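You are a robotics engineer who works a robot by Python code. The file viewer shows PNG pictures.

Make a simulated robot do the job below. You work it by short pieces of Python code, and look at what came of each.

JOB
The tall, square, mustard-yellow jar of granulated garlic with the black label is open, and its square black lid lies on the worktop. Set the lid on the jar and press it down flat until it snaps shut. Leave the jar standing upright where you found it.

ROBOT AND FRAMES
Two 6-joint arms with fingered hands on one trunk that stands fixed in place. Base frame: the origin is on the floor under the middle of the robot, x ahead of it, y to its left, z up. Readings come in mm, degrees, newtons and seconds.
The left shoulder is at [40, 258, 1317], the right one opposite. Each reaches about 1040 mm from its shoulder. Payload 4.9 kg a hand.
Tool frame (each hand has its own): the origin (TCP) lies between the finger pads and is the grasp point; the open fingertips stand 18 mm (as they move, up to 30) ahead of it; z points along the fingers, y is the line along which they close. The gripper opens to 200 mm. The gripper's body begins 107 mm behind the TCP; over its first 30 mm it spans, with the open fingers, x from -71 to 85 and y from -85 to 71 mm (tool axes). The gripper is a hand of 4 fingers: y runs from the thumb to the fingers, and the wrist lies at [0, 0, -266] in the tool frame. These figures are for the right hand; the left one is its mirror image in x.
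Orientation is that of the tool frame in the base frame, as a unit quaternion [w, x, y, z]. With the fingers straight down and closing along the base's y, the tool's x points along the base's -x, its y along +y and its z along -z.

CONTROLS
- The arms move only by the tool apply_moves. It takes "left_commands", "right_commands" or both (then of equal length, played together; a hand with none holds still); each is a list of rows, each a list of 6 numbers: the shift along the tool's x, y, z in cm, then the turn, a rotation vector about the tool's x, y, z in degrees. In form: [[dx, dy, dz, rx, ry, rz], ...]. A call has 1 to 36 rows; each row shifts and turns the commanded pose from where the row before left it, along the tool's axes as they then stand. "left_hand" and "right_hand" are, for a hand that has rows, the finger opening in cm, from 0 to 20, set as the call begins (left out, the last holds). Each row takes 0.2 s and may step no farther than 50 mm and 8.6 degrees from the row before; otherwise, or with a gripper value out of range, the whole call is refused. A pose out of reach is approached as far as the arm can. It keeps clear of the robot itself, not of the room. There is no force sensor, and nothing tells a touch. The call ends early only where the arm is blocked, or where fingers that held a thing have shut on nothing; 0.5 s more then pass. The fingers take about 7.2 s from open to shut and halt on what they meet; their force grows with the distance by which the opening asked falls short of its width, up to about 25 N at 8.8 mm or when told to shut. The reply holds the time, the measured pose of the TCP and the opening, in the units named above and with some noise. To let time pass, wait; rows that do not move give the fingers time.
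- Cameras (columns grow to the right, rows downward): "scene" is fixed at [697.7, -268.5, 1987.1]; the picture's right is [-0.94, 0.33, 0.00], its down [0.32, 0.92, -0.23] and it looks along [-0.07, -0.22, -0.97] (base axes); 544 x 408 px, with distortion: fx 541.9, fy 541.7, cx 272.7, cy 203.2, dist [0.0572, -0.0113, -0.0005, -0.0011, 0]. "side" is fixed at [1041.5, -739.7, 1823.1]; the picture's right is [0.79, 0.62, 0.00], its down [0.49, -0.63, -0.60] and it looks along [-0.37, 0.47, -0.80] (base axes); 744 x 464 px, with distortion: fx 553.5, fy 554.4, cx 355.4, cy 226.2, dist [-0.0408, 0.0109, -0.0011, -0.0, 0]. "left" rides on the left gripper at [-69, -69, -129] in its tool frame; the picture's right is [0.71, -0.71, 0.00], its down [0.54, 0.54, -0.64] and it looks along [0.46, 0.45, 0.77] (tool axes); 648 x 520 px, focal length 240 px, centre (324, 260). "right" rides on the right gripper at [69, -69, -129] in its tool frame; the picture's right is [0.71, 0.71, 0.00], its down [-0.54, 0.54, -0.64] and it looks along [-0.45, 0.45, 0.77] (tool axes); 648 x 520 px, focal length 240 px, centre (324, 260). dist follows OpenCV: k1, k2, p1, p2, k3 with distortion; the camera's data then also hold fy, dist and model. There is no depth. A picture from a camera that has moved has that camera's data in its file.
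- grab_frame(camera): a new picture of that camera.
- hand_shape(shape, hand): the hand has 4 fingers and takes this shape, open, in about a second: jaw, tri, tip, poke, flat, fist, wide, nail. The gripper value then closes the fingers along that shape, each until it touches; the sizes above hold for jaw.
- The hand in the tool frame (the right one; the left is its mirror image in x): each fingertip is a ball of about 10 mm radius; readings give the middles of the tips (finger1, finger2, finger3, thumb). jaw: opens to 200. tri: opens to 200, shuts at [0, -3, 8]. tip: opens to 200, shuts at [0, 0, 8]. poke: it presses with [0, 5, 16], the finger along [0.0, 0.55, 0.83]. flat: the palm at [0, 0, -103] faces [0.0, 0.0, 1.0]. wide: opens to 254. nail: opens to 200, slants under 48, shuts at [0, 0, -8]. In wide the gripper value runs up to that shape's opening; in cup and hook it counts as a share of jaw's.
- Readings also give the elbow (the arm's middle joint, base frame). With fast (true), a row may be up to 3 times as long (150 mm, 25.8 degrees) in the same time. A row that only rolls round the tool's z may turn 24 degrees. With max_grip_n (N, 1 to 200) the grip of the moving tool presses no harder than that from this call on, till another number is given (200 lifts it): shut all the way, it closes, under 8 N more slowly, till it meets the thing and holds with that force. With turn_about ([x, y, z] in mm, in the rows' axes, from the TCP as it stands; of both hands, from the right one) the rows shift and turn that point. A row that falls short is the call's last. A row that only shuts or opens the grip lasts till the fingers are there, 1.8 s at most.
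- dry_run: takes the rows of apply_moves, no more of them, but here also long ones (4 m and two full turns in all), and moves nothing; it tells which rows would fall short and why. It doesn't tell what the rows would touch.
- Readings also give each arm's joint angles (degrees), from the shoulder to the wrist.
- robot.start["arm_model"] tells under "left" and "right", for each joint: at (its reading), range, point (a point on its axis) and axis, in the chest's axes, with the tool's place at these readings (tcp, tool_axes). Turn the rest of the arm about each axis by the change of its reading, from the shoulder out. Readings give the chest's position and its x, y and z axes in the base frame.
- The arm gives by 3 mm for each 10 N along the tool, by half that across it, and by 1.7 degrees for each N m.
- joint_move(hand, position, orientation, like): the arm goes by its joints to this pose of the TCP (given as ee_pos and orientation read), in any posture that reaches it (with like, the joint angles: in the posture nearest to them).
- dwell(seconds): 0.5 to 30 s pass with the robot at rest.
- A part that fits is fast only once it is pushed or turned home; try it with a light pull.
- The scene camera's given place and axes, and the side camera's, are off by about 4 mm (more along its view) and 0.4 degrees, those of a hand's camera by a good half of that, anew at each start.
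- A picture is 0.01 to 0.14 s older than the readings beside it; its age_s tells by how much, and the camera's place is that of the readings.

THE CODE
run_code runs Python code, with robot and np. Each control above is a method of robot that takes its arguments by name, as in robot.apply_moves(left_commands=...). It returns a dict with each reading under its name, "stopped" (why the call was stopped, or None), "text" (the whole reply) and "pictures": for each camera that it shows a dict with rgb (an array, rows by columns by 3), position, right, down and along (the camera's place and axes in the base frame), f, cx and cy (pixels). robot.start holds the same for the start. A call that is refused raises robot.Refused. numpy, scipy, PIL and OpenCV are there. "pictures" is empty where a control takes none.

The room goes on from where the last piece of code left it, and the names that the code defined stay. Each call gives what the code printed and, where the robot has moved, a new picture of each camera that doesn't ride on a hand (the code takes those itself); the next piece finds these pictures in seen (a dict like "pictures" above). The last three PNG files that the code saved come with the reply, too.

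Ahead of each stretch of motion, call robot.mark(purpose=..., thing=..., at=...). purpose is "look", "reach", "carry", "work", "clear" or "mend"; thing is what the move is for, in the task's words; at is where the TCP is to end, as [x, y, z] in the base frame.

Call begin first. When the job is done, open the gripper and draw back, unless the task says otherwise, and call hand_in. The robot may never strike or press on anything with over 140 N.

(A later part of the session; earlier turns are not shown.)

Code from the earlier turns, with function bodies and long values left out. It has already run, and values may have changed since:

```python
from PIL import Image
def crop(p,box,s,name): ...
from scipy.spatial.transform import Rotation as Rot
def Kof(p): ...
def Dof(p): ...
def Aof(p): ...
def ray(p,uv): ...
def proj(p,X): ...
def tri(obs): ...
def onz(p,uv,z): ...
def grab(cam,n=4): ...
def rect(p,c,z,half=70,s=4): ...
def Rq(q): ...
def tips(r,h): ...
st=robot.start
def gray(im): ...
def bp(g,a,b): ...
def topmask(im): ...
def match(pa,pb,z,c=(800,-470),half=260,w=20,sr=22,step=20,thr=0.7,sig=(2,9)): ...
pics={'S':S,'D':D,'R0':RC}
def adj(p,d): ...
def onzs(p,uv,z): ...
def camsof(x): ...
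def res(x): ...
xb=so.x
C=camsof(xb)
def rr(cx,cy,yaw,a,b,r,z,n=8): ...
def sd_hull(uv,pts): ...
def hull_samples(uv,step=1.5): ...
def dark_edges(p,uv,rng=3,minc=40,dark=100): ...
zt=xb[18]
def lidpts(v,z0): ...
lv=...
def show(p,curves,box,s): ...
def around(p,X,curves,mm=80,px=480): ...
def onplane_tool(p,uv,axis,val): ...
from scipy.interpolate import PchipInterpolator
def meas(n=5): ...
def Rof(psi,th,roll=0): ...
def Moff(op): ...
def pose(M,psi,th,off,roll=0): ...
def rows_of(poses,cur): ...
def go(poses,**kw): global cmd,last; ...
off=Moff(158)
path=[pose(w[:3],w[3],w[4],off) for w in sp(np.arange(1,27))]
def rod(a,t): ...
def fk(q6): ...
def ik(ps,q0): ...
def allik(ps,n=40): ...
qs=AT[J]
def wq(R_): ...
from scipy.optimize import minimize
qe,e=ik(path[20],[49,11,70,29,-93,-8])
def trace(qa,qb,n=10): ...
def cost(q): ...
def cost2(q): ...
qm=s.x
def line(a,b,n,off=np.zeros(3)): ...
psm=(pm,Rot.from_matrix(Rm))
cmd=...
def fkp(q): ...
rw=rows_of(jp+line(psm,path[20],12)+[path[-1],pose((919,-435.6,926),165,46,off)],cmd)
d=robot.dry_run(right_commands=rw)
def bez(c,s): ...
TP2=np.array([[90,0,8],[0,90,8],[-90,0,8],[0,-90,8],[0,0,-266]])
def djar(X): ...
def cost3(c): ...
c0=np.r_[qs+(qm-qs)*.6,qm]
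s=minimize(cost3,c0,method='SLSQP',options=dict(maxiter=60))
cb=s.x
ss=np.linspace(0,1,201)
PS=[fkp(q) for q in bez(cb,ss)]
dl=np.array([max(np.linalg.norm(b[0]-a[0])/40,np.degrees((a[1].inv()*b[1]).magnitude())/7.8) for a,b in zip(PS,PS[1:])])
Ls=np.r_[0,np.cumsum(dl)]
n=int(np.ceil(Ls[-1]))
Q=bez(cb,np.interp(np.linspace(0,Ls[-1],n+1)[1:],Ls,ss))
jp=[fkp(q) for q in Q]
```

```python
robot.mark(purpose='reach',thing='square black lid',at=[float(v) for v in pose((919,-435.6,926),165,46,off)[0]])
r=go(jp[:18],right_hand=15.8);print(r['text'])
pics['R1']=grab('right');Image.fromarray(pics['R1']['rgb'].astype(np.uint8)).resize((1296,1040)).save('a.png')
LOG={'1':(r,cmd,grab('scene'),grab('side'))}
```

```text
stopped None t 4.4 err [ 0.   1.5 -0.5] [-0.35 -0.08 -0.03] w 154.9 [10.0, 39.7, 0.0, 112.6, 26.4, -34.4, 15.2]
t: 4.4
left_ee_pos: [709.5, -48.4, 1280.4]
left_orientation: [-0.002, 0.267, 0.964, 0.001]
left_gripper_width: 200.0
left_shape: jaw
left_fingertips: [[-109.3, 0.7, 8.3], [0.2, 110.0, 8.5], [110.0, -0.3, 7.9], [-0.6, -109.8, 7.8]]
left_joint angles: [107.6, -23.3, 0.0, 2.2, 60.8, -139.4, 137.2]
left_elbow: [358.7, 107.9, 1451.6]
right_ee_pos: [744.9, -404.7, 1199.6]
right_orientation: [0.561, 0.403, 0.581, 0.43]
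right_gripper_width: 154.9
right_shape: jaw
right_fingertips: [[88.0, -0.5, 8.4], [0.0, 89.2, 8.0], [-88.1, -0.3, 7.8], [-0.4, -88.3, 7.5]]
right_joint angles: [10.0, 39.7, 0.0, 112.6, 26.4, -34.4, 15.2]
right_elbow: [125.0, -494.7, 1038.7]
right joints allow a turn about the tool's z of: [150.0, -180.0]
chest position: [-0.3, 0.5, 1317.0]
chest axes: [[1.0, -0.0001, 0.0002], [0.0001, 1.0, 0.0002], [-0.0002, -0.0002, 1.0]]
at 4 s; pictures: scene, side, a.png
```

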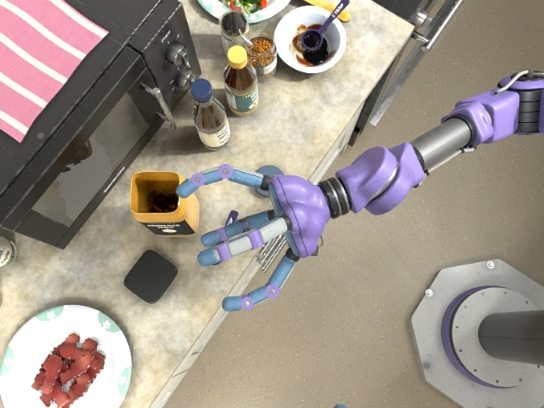

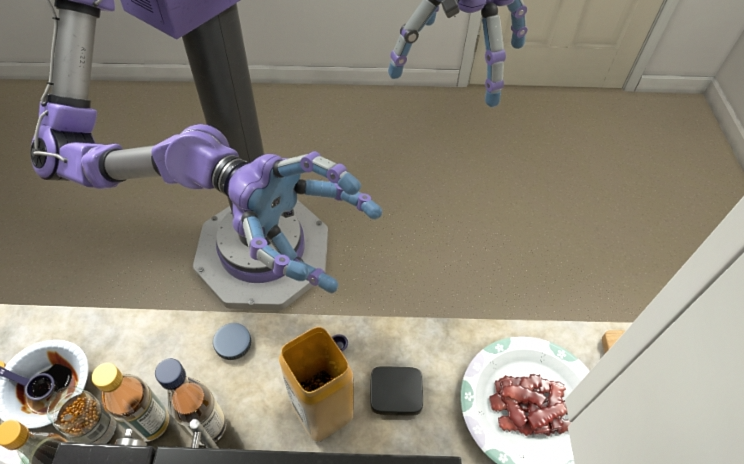

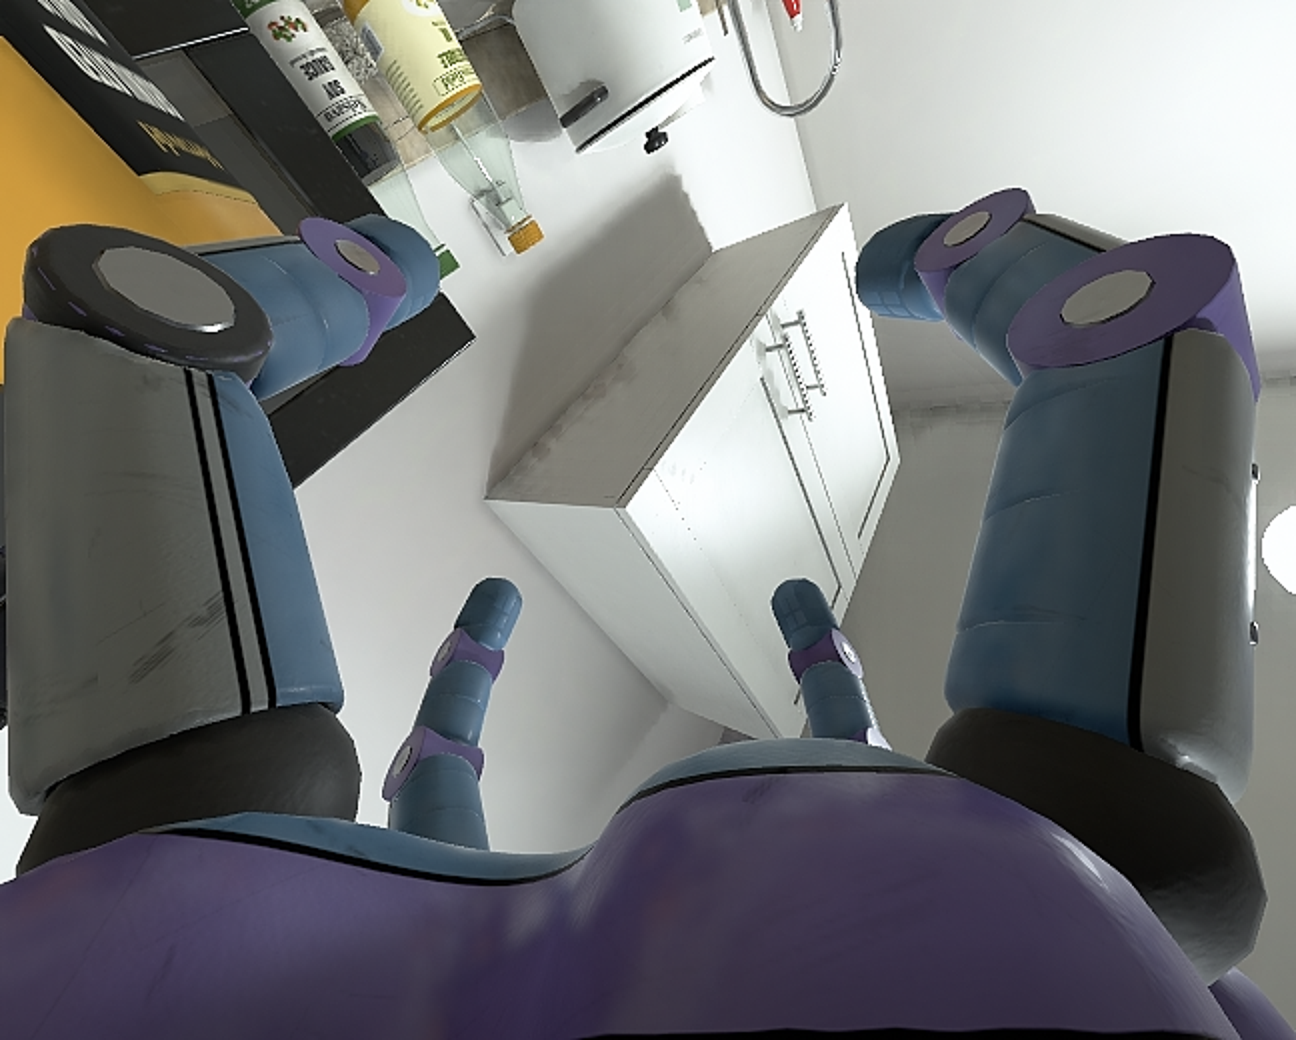

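```python
S1=adj(LOG['1'][2],xb[:6]);D1=adj(LOG['1'][3],xb[6:12])
Rr=Rq(r['right_orientation']);pr=np.array(r['right_ee_pos'])
for uv in [(262,186),(226,171),(198,180),(273,292),(248,305)]: print(uv,onplane_tool(S1,uv,1,11))
print(Rr.inv().apply(tri([(S1,(226,171)),(D1,(258,244))])[0]-pr))
T1=tips(r,'right')
def circ(p,X,rad=10):
    t=np.linspace(0,2*np.pi,24);d=X-p['position'];d/=np.linalg.norm(d);u=np.cross(d,p['down']);u/=np.linalg.norm(u);v=np.cross(d,u);return X+rad*(np.outer(np.cos(t),u)+np.outer(np.sin(t),v))
Image.fromarray(np.hstack([show(S1,[(circ(S1,t),(255,0,0)) for t in T1],np.array([170,150,340,320]),5),show(D1,[(circ(D1,t),(255,0,0)) for t in T1],np.array([220,135,390,305]),5)])).save('a.png')
for z in (925,935): print([onz(C['S'],uv,z).round(0)[:2].tolist() for uv in [(72,305),(110,318),(131,360),(30,320)]],[onz(C['D'],uv,z).round(0)[:2].tolist() for uv in [(461,395),(470,435),(490,458)]])
c1=adj(pics['R1'],xb[12:18]);Image.fromarray(show(c1,[(circ(c1,t),(255,0,0)) for t in T1],np.array([0,0,648,520]),2)).save('b.png')
c1=pics['R1'];Image.fromarray(show(c1,[(circ(c1,t),(255,0,0)) for t in T1],np.array([0,0,648,520]),2)).save('c.png')
```

```text
(262, 186) [ -58.4   11.  -101.9]
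(226, 171) [-97.1  11.  -61.3]
(198, 180) [-99.4  11.  -19.5]
(273, 292) [ 93.   11.  -61.2]
(248, 305) [ 96.8  11.  -20.3]
[-96.78449256   6.74016683 -61.06252657]
[[1044.0, -435.0], [982.0, -388.0], [966.0, -300.0], [1124.0, -434.0]] [[980.0, -382.0], [1026.0, -429.0], [1069.0, -440.0]]
[[1040.0, -434.0], [980.0, -387.0], [963.0, -300.0], [1120.0, -433.0]] [[981.0, -386.0], [1026.0, -432.0], [1069.0, -443.0]]
at 4 s; pictures: a.png, b.png, c.png
```

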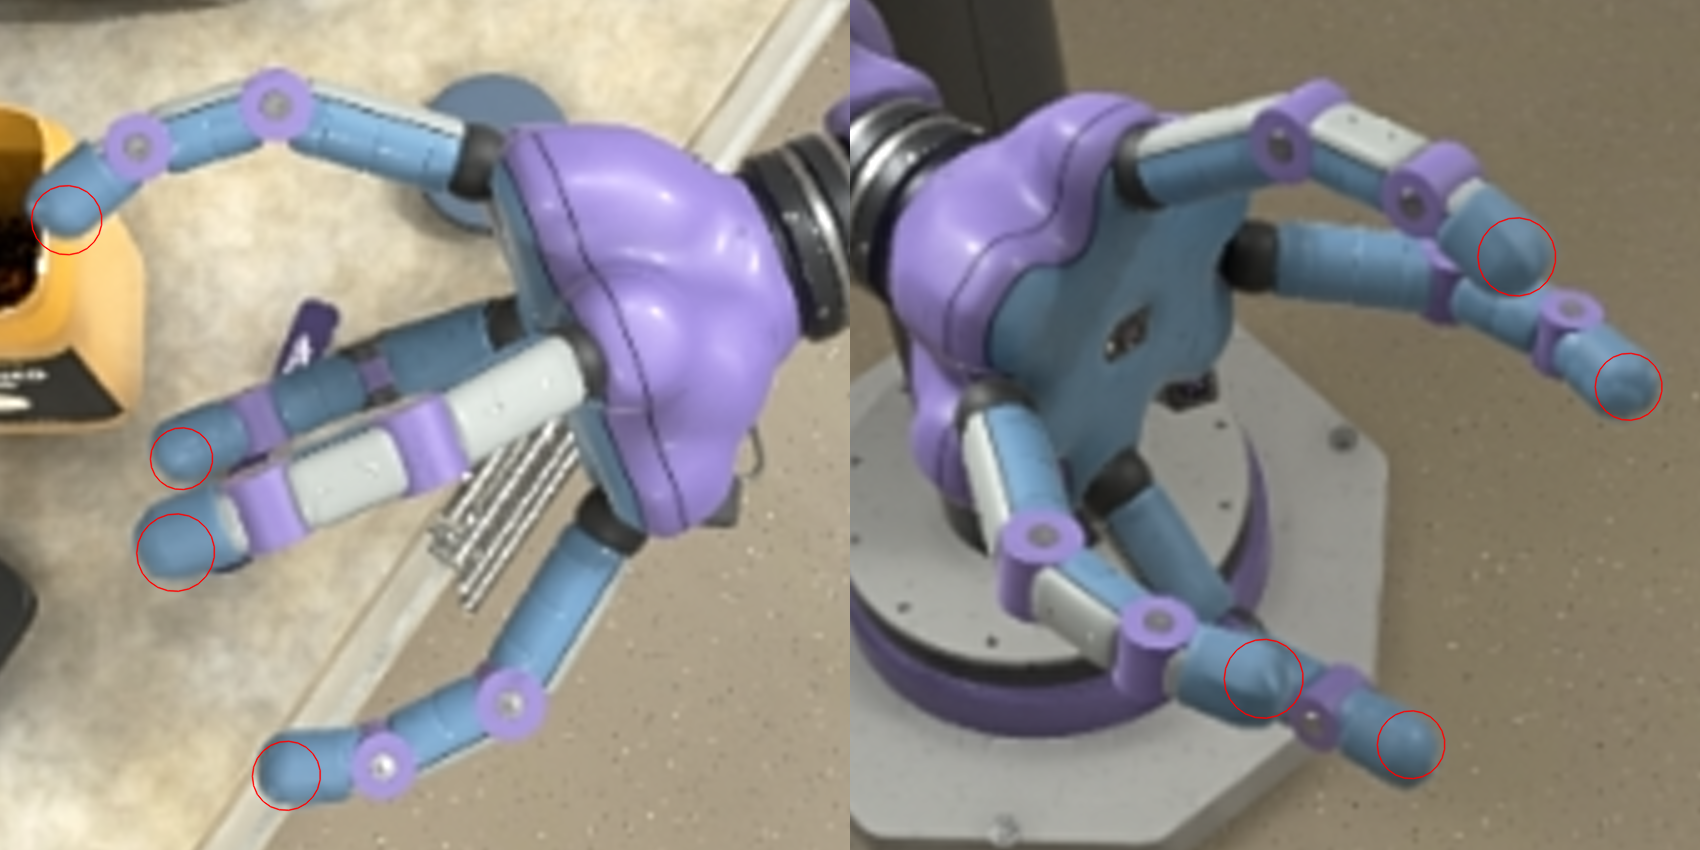

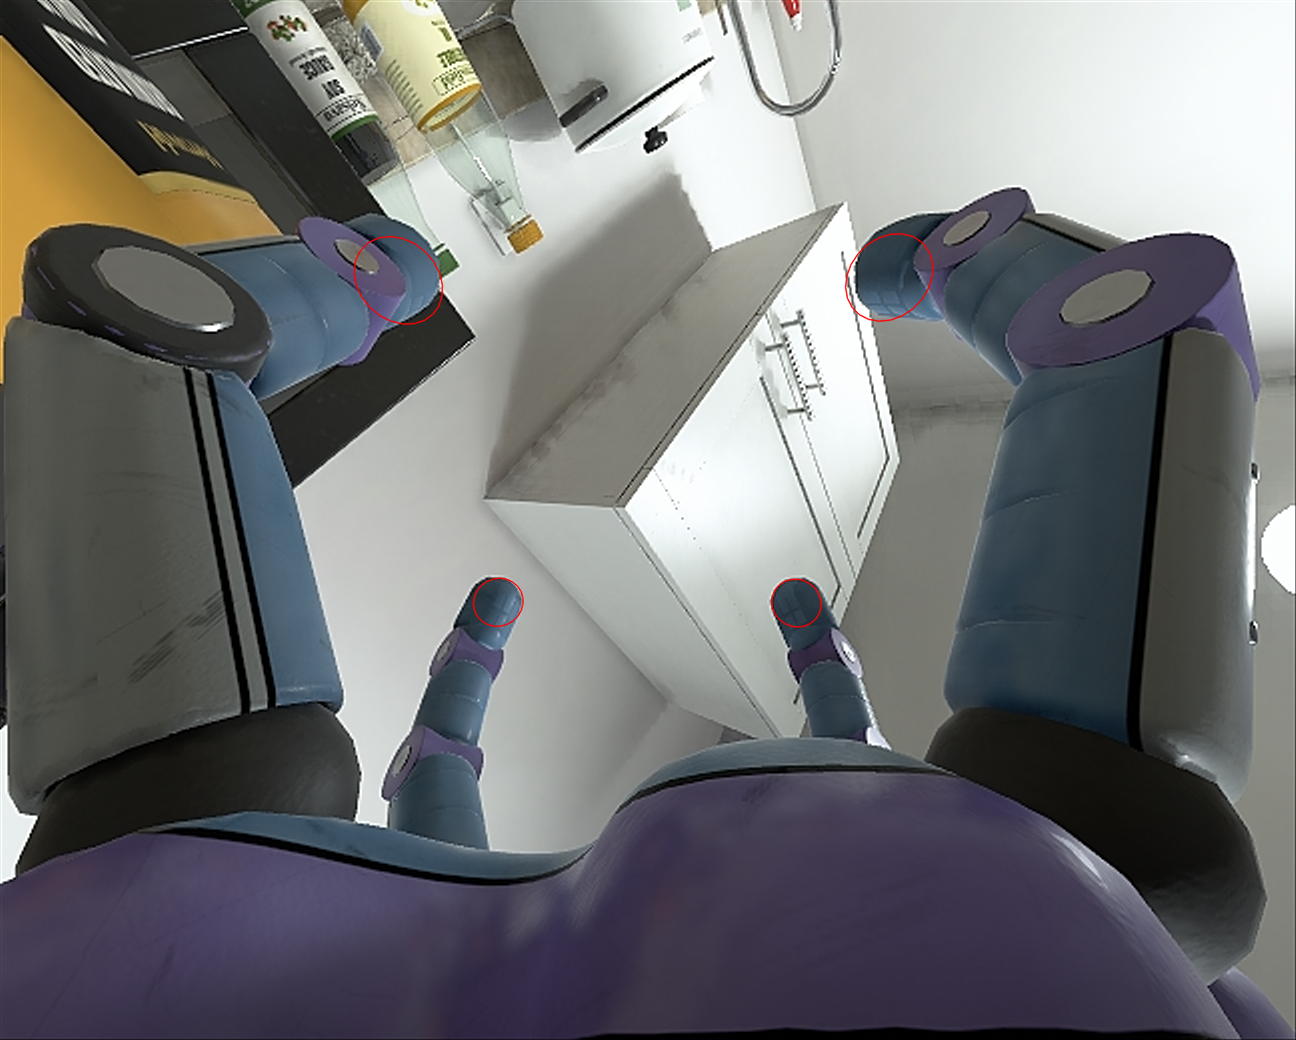

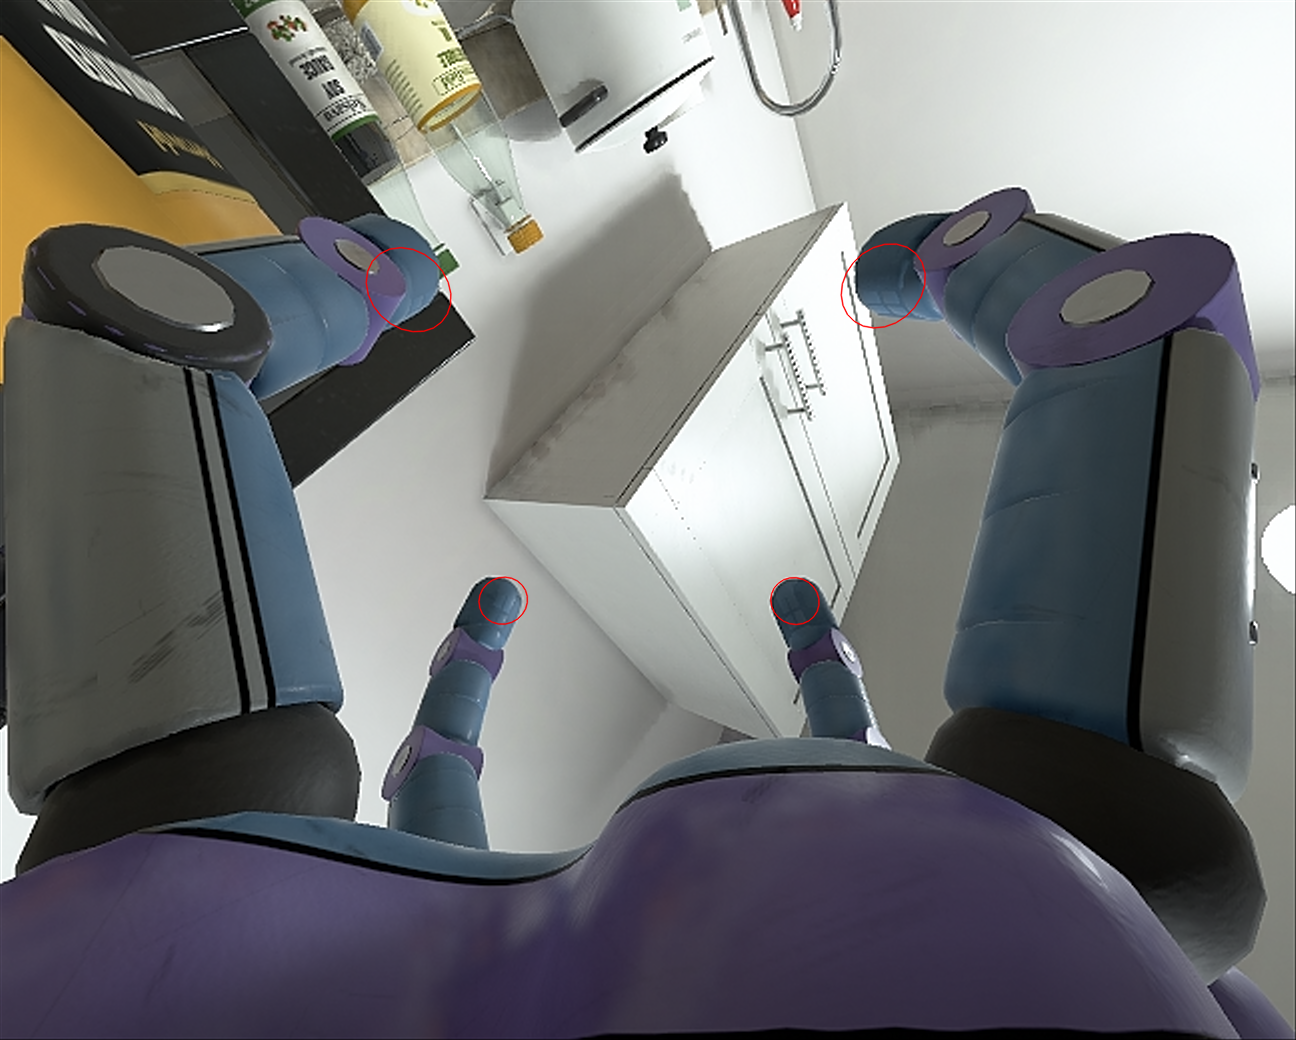

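```python
def handpts(op):
    r=op/2+9.5;ch=np.array([[r,8],[r+10+(88-r)*.1,-20],[97-(88-r)*.45,-61],[52,-108],[48,-135]])
    seg=np.vstack([a+(b-a)*np.linspace(0,1,4)[:,None] for a,b in zip(ch,ch[1:])]);rad=np.r_[11,12,13,14,13,13,13,15,14,14,14,16,20,20,20,20]
    return np.vstack([np.c_[seg[:,0]*c,seg[:,0]*s,seg[:,1]] for c,s in [(1,0),(0,1),(-1,0),(0,-1)]]+[[[0,0,-200],[0,0,-266],[69,-69,-135]]]),np.r_[np.tile(rad,4),45,55,20]
def dlid(X,v):
    c,s=np.cos(np.radians(v[2])),np.sin(np.radians(v[2]));d=X[...,:2]-v[:2]
    a=np.maximum(np.abs(d@[c,s])-(v[3]-v[5]),0);b=np.maximum(np.abs(d@[-s,c])-(v[4]-v[5]),0)
    return np.hypot(np.maximum(np.hypot(a,b)-v[5],0),np.maximum(X[...,2]-zt-v[6],0))
def clear(ps,op):
    h,rad=handpts(op);X=ps[0]+ps[1].apply(h)
    mw=np.hypot(np.maximum((X[:,:2]-[1031,-542])@[-.59,.807],0),np.maximum(X[:,2]-1150,0))
    pl=np.hypot(np.maximum(np.linalg.norm(X[:,:2]-[1082,-322],axis=1)-122,0),np.maximum(X[:,2]-935,0))
    return dict(jar=round((djar(X)-rad).min()),mw=round((mw-rad).min()),plate=round((pl-rad).min()),lid=round((dlid(X,lv)-rad).min()),top=round((X[:,2]-zt-rad).min()))
TH=np.array([0,-88.5,8])
def lidxy(v,x,y): c,s=np.cos(np.radians(v[2])),np.sin(np.radians(v[2]));return v[:2]+[c*x-s*y,s*x+c*y]
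t0=lidxy(lv,-17,-55);print(t0)
for psi in (155,158,161): ps=pose((*t0,926),psi,46,TH);print(psi,clear(ps,158),ik(ps,qe)[0].round(0))
hov=pose((t0[0]-8,t0[1]+5,958),158,46,TH)
def spl(keys,ts,off):
    Rb=keys[-1][1];Wk=np.array([np.r_[k[0]+k[1].apply(off),(k[1]*Rb.inv()).as_rotvec()] for k in keys]);out=[]
    for w in PchipInterpolator(ts,Wk)(np.arange(1,ts[-1]+1)):
        R_=Rot.from_rotvec(w[3:])*Rb;out.append((w[:3]-R_.apply(off),R_))
    return out
pth=spl([cmd,jp[20],pose((838,-452,1015),160,46,TH),hov],[0,4,9,14],TH)
for ps in pth: print(clear(ps,158))
rw=np.array(rows_of(pth,cmd));print(np.linalg.norm(rw[:,3:],axis=1).round(1),np.linalg.norm(rw[:,:3],axis=1).round(1))
print(robot.dry_run(right_commands=rows_of(pth+[pose((*t0,926),158,46,TH)],cmd))['text'])
```

```text
[ 907.85579549 -493.77983499]
155 {'jar': 18, 'mw': 24, 'plate': 2, 'lid': -5, 'top': 2} [ 73.   9.  10.  -4. -45.  -7.]
158 {'jar': 15, 'mw': 27, 'plate': 6, 'lid': -4, 'top': 2} [ 73.   9.  10.  -1. -45. -12.]
161 {'jar': 12, 'mw': 29, 'plate': 11, 'lid': -4, 'top': 2} [ 67.  10.  22.   7. -51. -17.]
{'jar': 52, 'mw': 195, 'plate': 258, 'lid': 176, 'top': 166}
{'jar': 50, 'mw': 184, 'plate': 241, 'lid': 158, 'top': 154}
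{'jar': 49, 'mw': 173, 'plate': 226, 'lid': 142, 'top': 144}
{'jar': 47, 'mw': 163, 'plate': 206, 'lid': 128, 'top': 135}
{'jar': 42, 'mw': 152, 'plate': 183, 'lid': 115, 'top': 126}
{'jar': 39, 'mw': 140, 'plate': 159, 'lid': 105, 'top': 117}
{'jar': 36, 'mw': 128, 'plate': 138, 'lid': 95, 'top': 109}
{'jar': 32, 'mw': 115, 'plate': 118, 'lid': 86, 'top': 101}
{'jar': 30, 'mw': 103, 'plate': 102, 'lid': 76, 'top': 91}
{'jar': 28, 'mw': 92, 'plate': 87, 'lid': 66, 'top': 81}
{'jar': 25, 'mw': 79, 'plate': 71, 'lid': 55, 'top': 70}
{'jar': 22, 'mw': 65, 'plate': 54, 'lid': 43, 'top': 59}
{'jar': 19, 'mw': 51, 'plate': 38, 'lid': 31, 'top': 47}
{'jar': 17, 'mw': 35, 'plate': 21, 'lid': 20, 'top': 34}
[5.8 5.8 5.7 5.7 6.6 7.5 7.  5.3 2.2 0.6 0.5 0.4 0.3 0.1] [2.6 2.5 2.4 2.3 2.3 2.3 2.2 2.1 1.8 1.7 1.8 1.9 2.  2.1]
every row is in reach
right fingertips at the last pose, as now bent (base frame): [[955.0, -378.0, 925.0], [1036.0, -410.0, 1015.0], [989.0, -526.0, 1015.0], [908.0, -494.0, 925.0]]
at 4 s; pictures: scene, side
```

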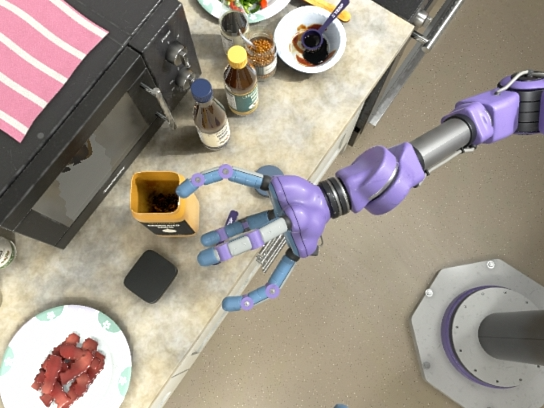

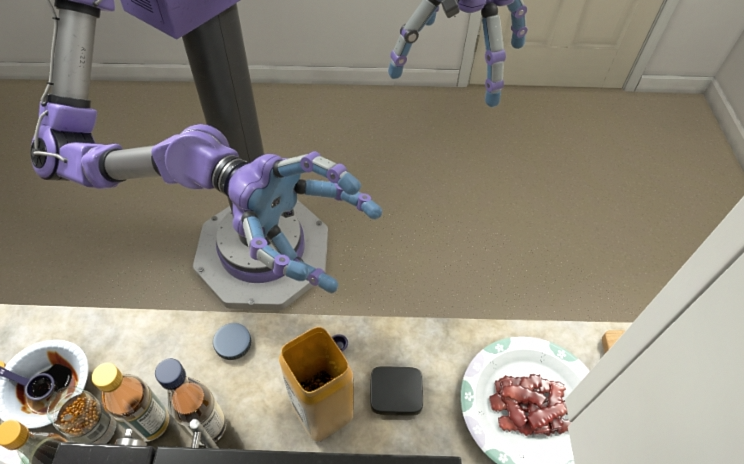

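```python
def Moff(op): r=op/2+9.4; return np.array([r/2,-r/2,8])
for psi in (136,140,144):
    for th in (40,43):
        ps=pose((*lv[:2],zt+12.5),psi,th,Moff(153));print(psi,th,clear(ps,153),ik(ps,qe))
for M,psi in [((838,-383),112),((840,-390),115),((830,-385),108)]:
    ps=pose((*M,zt+12.5),psi,42,Moff(137));print(M,psi,clear(ps,137),ik(ps,qe))
    ps=pose((*M,zt+12.5),psi+70,28,Moff(135));print('   ',clear(ps,135),ik(ps,qe))
off=Moff(153)
hov=pose((lv[0]-6,lv[1]+7,zt+45),140,42,off)
pth=spl([cmd,jp[20],pose((838,-392,1018),152,44,off),hov],[0,3,9,13],off)
for ps in pth: print(clear(ps,153))
rw=np.array(rows_of(pth,cmd));print(np.linalg.norm(rw[:,3:],axis=1).round(1),np.linalg.norm(rw[:,:3],axis=1).round(1))
print(robot.dry_run(right_commands=rows_of(pth+[pose((*lv[:2],zt+12.5),140,42,off),pose((838,-385,zt+12.5),112,42,Moff(137)),pose((838,-385,zt+12.5),182,28,Moff(135)),pose((838,-385,1150),175,28,Moff(118)),pose((810,-537,1120),156,28,Moff(118))],cmd))['text'])
```

```text
136 40 {'jar': 5, 'mw': 53, 'plate': 34, 'lid': 5, 'top': 1} (array([ 74.22023309,   6.81640057,   9.71995703,  -9.83513768,
       -63.04383278,  20.15007928]), np.float64(0.6289969996084634))
136 43 {'jar': 0, 'mw': 58, 'plate': 34, 'lid': 5, 'top': 1} (array([ 65.14118427,   6.35689057,  26.00313993,  -7.98532074,
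       -68.99489828,  20.39526128]), np.float64(2.2008886374027675e-13))
140 40 {'jar': 9, 'mw': 51, 'plate': 36, 'lid': 4, 'top': 1} (array([ 67.93622308,   7.46885166,  21.66784148,  -3.50246195,
       -67.11124843,  13.80909239]), np.float64(2.500234487696965e-13))
140 43 {'jar': 6, 'mw': 55, 'plate': 36, 'lid': 4, 'top': 1} (array([ 62.36851009,   7.06567287,  31.10966316,  -4.16602695,
       -69.06065724,  14.63046838]), np.float64(4.2790828829455904e-13))
144 40 {'jar': 7, 'mw': 48, 'plate': 38, 'lid': 3, 'top': 1} (array([ 65.1162818 ,   8.14697535,  26.89549586,   0.57296017,
       -67.79869736,   8.17006023]), np.float64(9.051729999066951e-13))
144 43 {'jar': 7, 'mw': 52, 'plate': 38, 'lid': 3, 'top': 1} (array([ 60.34196027,   7.81471625,  34.77346232,  -0.50118295,
       -68.68080484,   9.03441091]), np.float64(4.014697348336324e-13))
(838, -383) 112 {'jar': 6, 'mw': 138, 'plate': 60, 'lid': 16, 'top': 1} (array([ 62.2331886 ,  -0.54360881,  31.53729793, -11.3967837 ,
       -94.12157933,  54.43541689]), np.float64(3.706754743823342e-13))
    {'jar': 26, 'mw': 126, 'plate': 39, 'lid': -11, 'top': 1} (array([ 57.02513527,  10.80961177,  44.093742  ,  36.56692452,
       -87.95925286, -29.34447628]), np.float64(4.574465127786419e-13))
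(840, -390) 115 {'jar': 1, 'mw': 133, 'plate': 61, 'lid': 12, 'top': 1} (array([ 60.37449207,   0.24358752,  34.99498509, -10.49175067,
       -92.75094147,  49.93558895]), np.float64(1.6862967310843762e-12))
    {'jar': 18, 'mw': 122, 'plate': 40, 'lid': -11, 'top': 1} (array([ 58.14130288,  11.60783906,  41.9160455 ,  38.35697532,
       -87.17285168, -33.68313671]), np.float64(6.718790579745241e-13))
(830, -385) 108 {'jar': 1, 'mw': 139, 'plate': 65, 'lid': 13, 'top': 1} (array([ 62.79952078,  -0.65071118,  30.47877871, -11.05718547,
       -97.0804616 ,  59.20353889]), np.float64(2.9967432653684826e-13))
    {'jar': 26, 'mw': 127, 'plate': 42, 'lid': -1, 'top': 1} (array([ 54.83012204,  10.79370857,  48.07866517,  35.5037258 ,
       -89.88341993, -23.90167503]), np.float64(5.39761443896157e-13))
{'jar': 51, 'mw': 191, 'plate': 251, 'lid': 169, 'top': 163}
{'jar': 49, 'mw': 175, 'plate': 227, 'lid': 146, 'top': 148}
{'jar': 48, 'mw': 164, 'plate': 207, 'lid': 129, 'top': 136}
{'jar': 42, 'mw': 157, 'plate': 187, 'lid': 119, 'top': 128}
{'jar': 37, 'mw': 150, 'plate': 170, 'lid': 112, 'top': 122}
{'jar': 33, 'mw': 143, 'plate': 156, 'lid': 106, 'top': 116}
{'jar': 29, 'mw': 135, 'plate': 142, 'lid': 101, 'top': 111}
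{'jar': 23, 'mw': 127, 'plate': 129, 'lid': 94, 'top': 104}
{'jar': 16, 'mw': 119, 'plate': 114, 'lid': 83, 'top': 94}
{'jar': 12, 'mw': 108, 'plate': 98, 'lid': 70, 'top': 81}
{'jar': 7, 'mw': 95, 'plate': 80, 'lid': 55, 'top': 66}
{'jar': 1, 'mw': 79, 'plate': 61, 'lid': 38, 'top': 50}
{'jar': 2, 'mw': 63, 'plate': 44, 'lid': 22, 'top': 34}
[8.3 7.8 6.9 6.6 6.8 6.4 5.7 4.5 3.1 2.7 3.  3.2 3.4] [3.8 3.4 2.6 1.9 1.6 1.4 1.4 1.4 1.5 1.8 2.1 2.4 2.5]
every row is in reach
right fingertips at the last pose, as now bent (base frame): [[824.0, -475.0, 1113.0], [926.0, -519.0, 1171.0], [874.0, -633.0, 1171.0], [773.0, -589.0, 1112.0]]
at 4 s; pictures: scene, side
```

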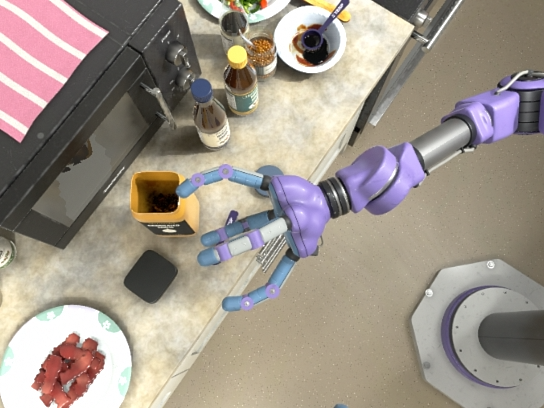

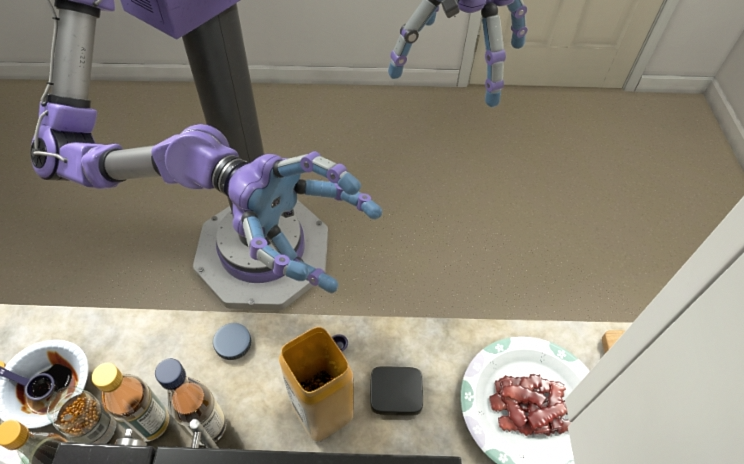

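```python
off=Moff(149)
hov=pose((lv[0]-2,lv[1]+17,zt+48),142,40,off)
pth=spl([cmd,jp[19],pose((838,-376,1018),154,43,off),hov],[0,2,9,13],off)
print([clear(ps,153)['jar'] for ps in pth])
rw=np.array(rows_of(pth,cmd));print(np.linalg.norm(rw[:,3:],axis=1).round(1),np.linalg.norm(rw[:,:3],axis=1).round(1))
t=robot.dry_run(right_commands=rows_of(pth+[pose((*lv[:2],zt+11),141,40,off)],cmd))['text'];print(t)
if 'every row' in t and min(clear(ps,153)['jar'] for ps in pth)>=15 and np.linalg.norm(rw[:,3:],axis=1).max()<8.6:
    robot.mark(purpose='reach',thing='square black lid',at=[float(v) for v in pose((*lv[:2],zt+12),141,40,off)[0]])
    r=go(pth,right_hand=14.9);print(r['right_fingertips'])
    pics['R2']=grab('right');LOG['2']=(r,cmd,grab('scene'),grab('side'))
    c1=adj(pics['R2'],xb[12:18]);Image.fromarray(show(c1,[(circ(c1,t),(255,0,0)) for t in tips(r,'right')]+[(rr(*lv[:6],zt),(0,255,0)),(rr(*lv[:6],zt+lv[6]),(255,0,0))],np.array([0,0,648,520]),2)).save('a.png')
```

```text
[51, 50, 48, 41, 38, 36, 35, 33, 32, 31, 24, 16, 14]
[8.  7.3 6.9 7.2 7.  6.4 5.5 4.2 2.8 2.6 3.  3.3 3.6] [3.7 3.  2.2 1.9 1.7 1.6 1.6 1.6 1.6 1.8 2.3 2.6 2.7]
every row is in reach
right fingertips at the last pose, as now bent (base frame): [[927.0, -389.0, 921.0], [1002.0, -449.0, 1002.0], [923.0, -546.0, 1001.0], [848.0, -486.0, 921.0]]
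at 4 s; pictures: scene, side
```

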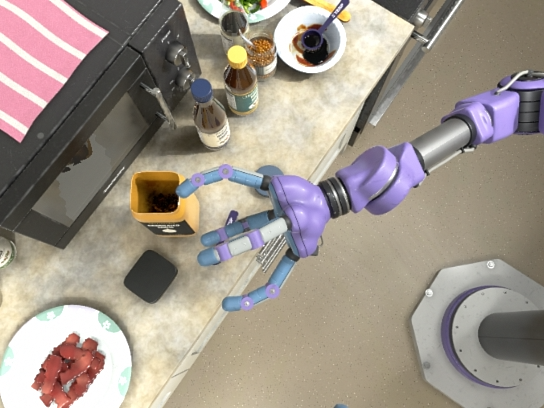

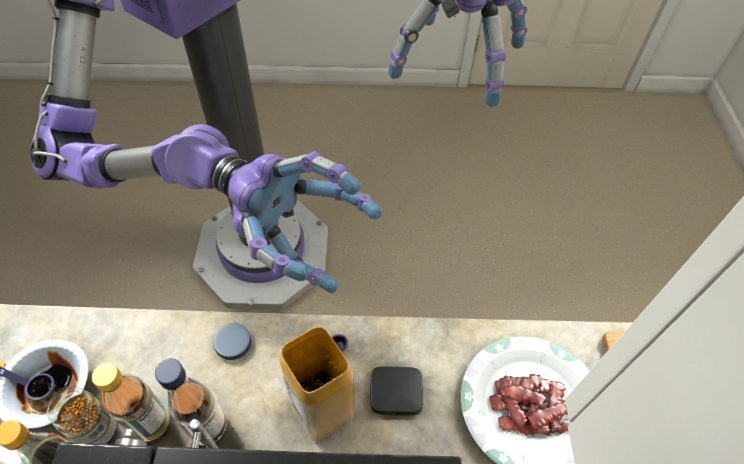

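```python
robot.mark(purpose='reach',thing='square black lid',at=[float(v) for v in pose((*lv[:2],zt+12),141,40,off)[0]])
r=go(pth,right_hand=14.9);print(r['right_fingertips'])
pics['R2']=grab('right');LOG['2']=(r,cmd,grab('scene'),grab('side'))
c1=adj(pics['R2'],xb[12:18]);Image.fromarray(show(c1,[(circ(c1,t),(255,0,0)) for t in tips(r,'right')]+[(rr(*lv[:6],zt),(0,255,0)),(rr(*lv[:6],zt+lv[6]),(255,0,0))],np.array([0,0,648,520]),2)).save('a.png')
```

```text
stopped None t 7.6 err [-0.2  0.3 -0.8] [ 0.08  0.15 -0.2 ] w 146.9 [64.5, 6.6, 0.0, 33.1, 1.7, -76.1, 12.6]
[[84.1, -0.4, 8.3], [-0.1, 83.8, 7.6], [-84.3, 0.6, 7.7], [-0.4, -83.5, 8.7]]
at 8 s; pictures: scene, side, a.png
```

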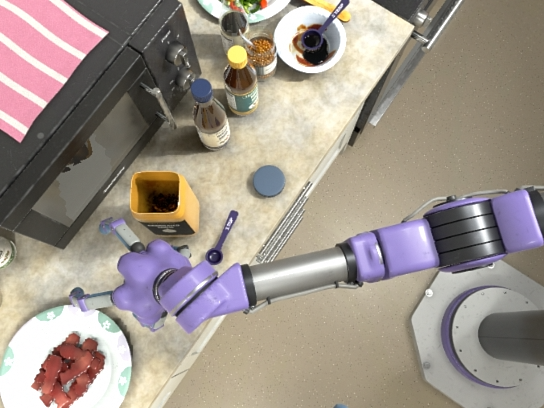

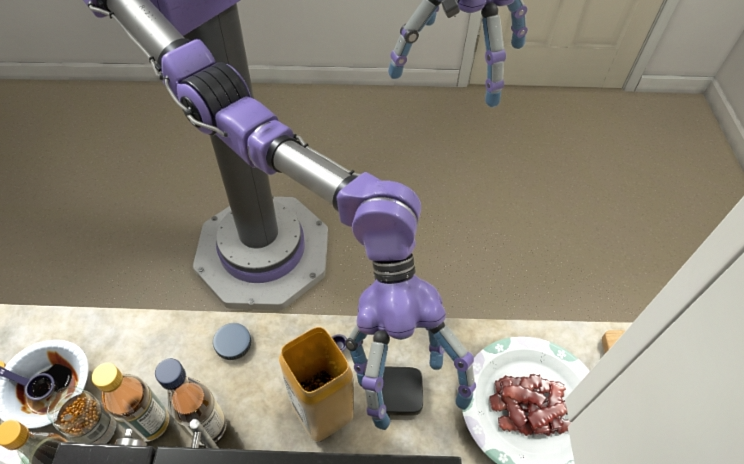

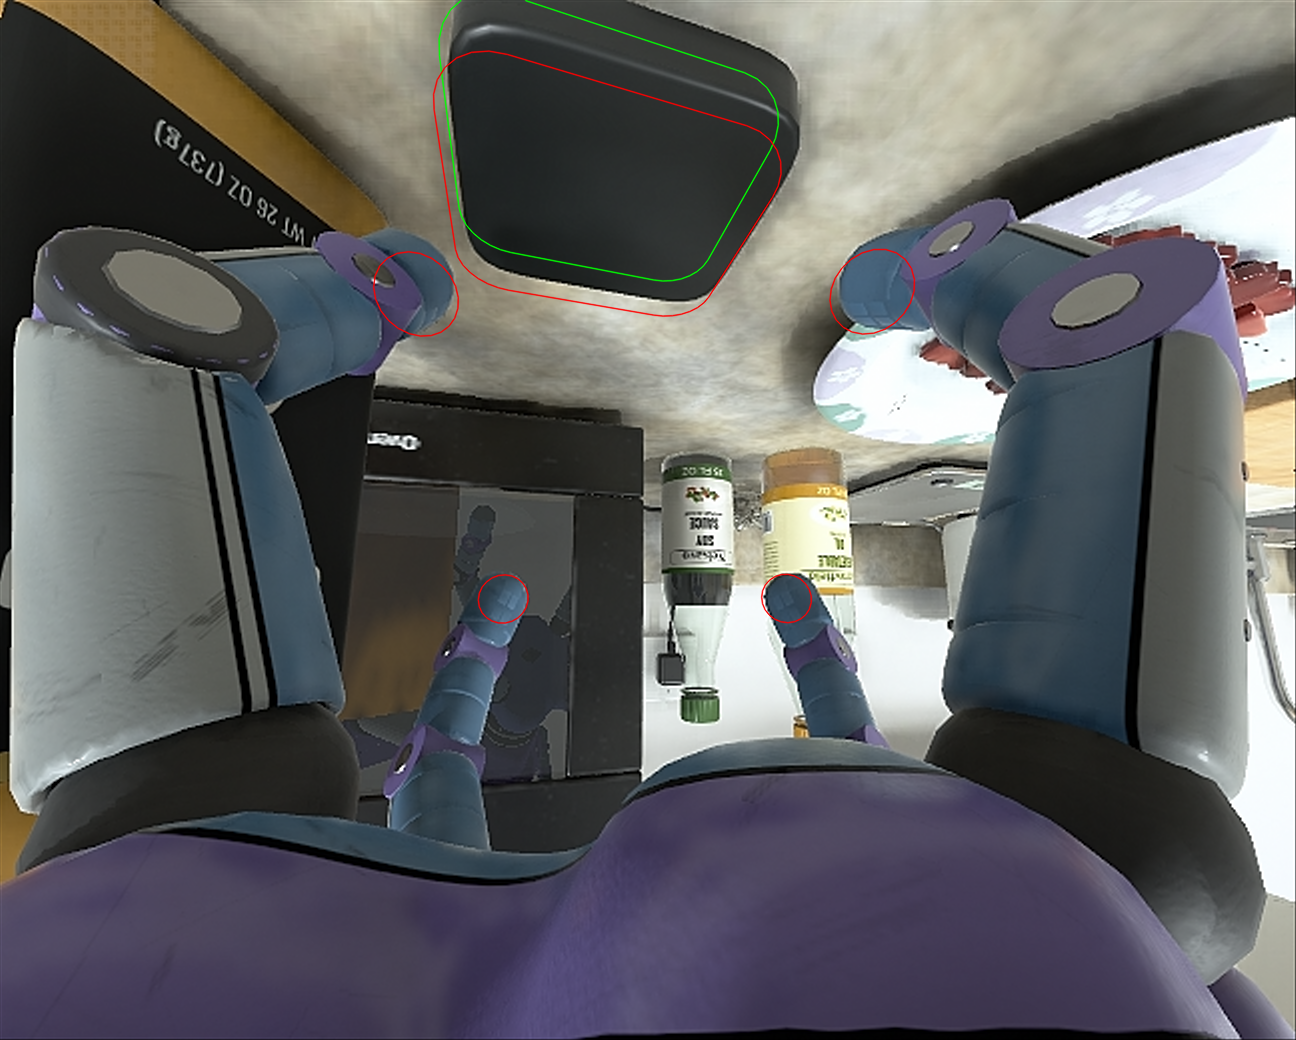

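```python
S2=adj(LOG['2'][2],xb[:6]);D2=adj(LOG['2'][3],xb[6:12]);T2=tips(r,'right')
Image.fromarray(np.hstack([show(S2,[(circ(S2,t),(255,0,0)) for t in T2],np.array([60,200,200,340]),6),show(D2,[(circ(D2,t),(255,0,0)) for t in T2],np.array([340,300,480,440]),6)])).save('a.png')
Image.fromarray(np.vstack([np.hstack([show(pics[k],[],np.array(b),4) for b in ([180,280,280,400],[370,280,470,400],[440,70,600,190])]) for k in ('R0','R1','R2')])).save('b.png')
for k,rr_ in (('R0',st),('R1',LOG['1'][0]),('R2',r)):
    Rr=Rq(rr_['right_orientation']);print(Rr.inv().apply(pics[k]['position']-rr_['right_ee_pos']),Rr.inv().apply(Aof(pics[k])).round(4).tolist())
```

```text
[  68.51534053  -68.51202896 -128.6       ] [[0.7068, 0.7074, 0.001], [-0.541, 0.5416, -0.6434], [-0.4557, 0.4542, 0.7655]]
[  68.63582445  -68.76763416 -128.40753908] [[0.7058, 0.7084, -0.002], [-0.5433, 0.5395, -0.6433], [-0.4546, 0.4551, 0.7656]]
[  69.34895352  -68.60731113 -128.64536333] [[0.7078, 0.7064, -0.001], [-0.5413, 0.5415, -0.6433], [-0.4538, 0.4559, 0.7656]]
at 8 s; pictures: a.png, b.png
```

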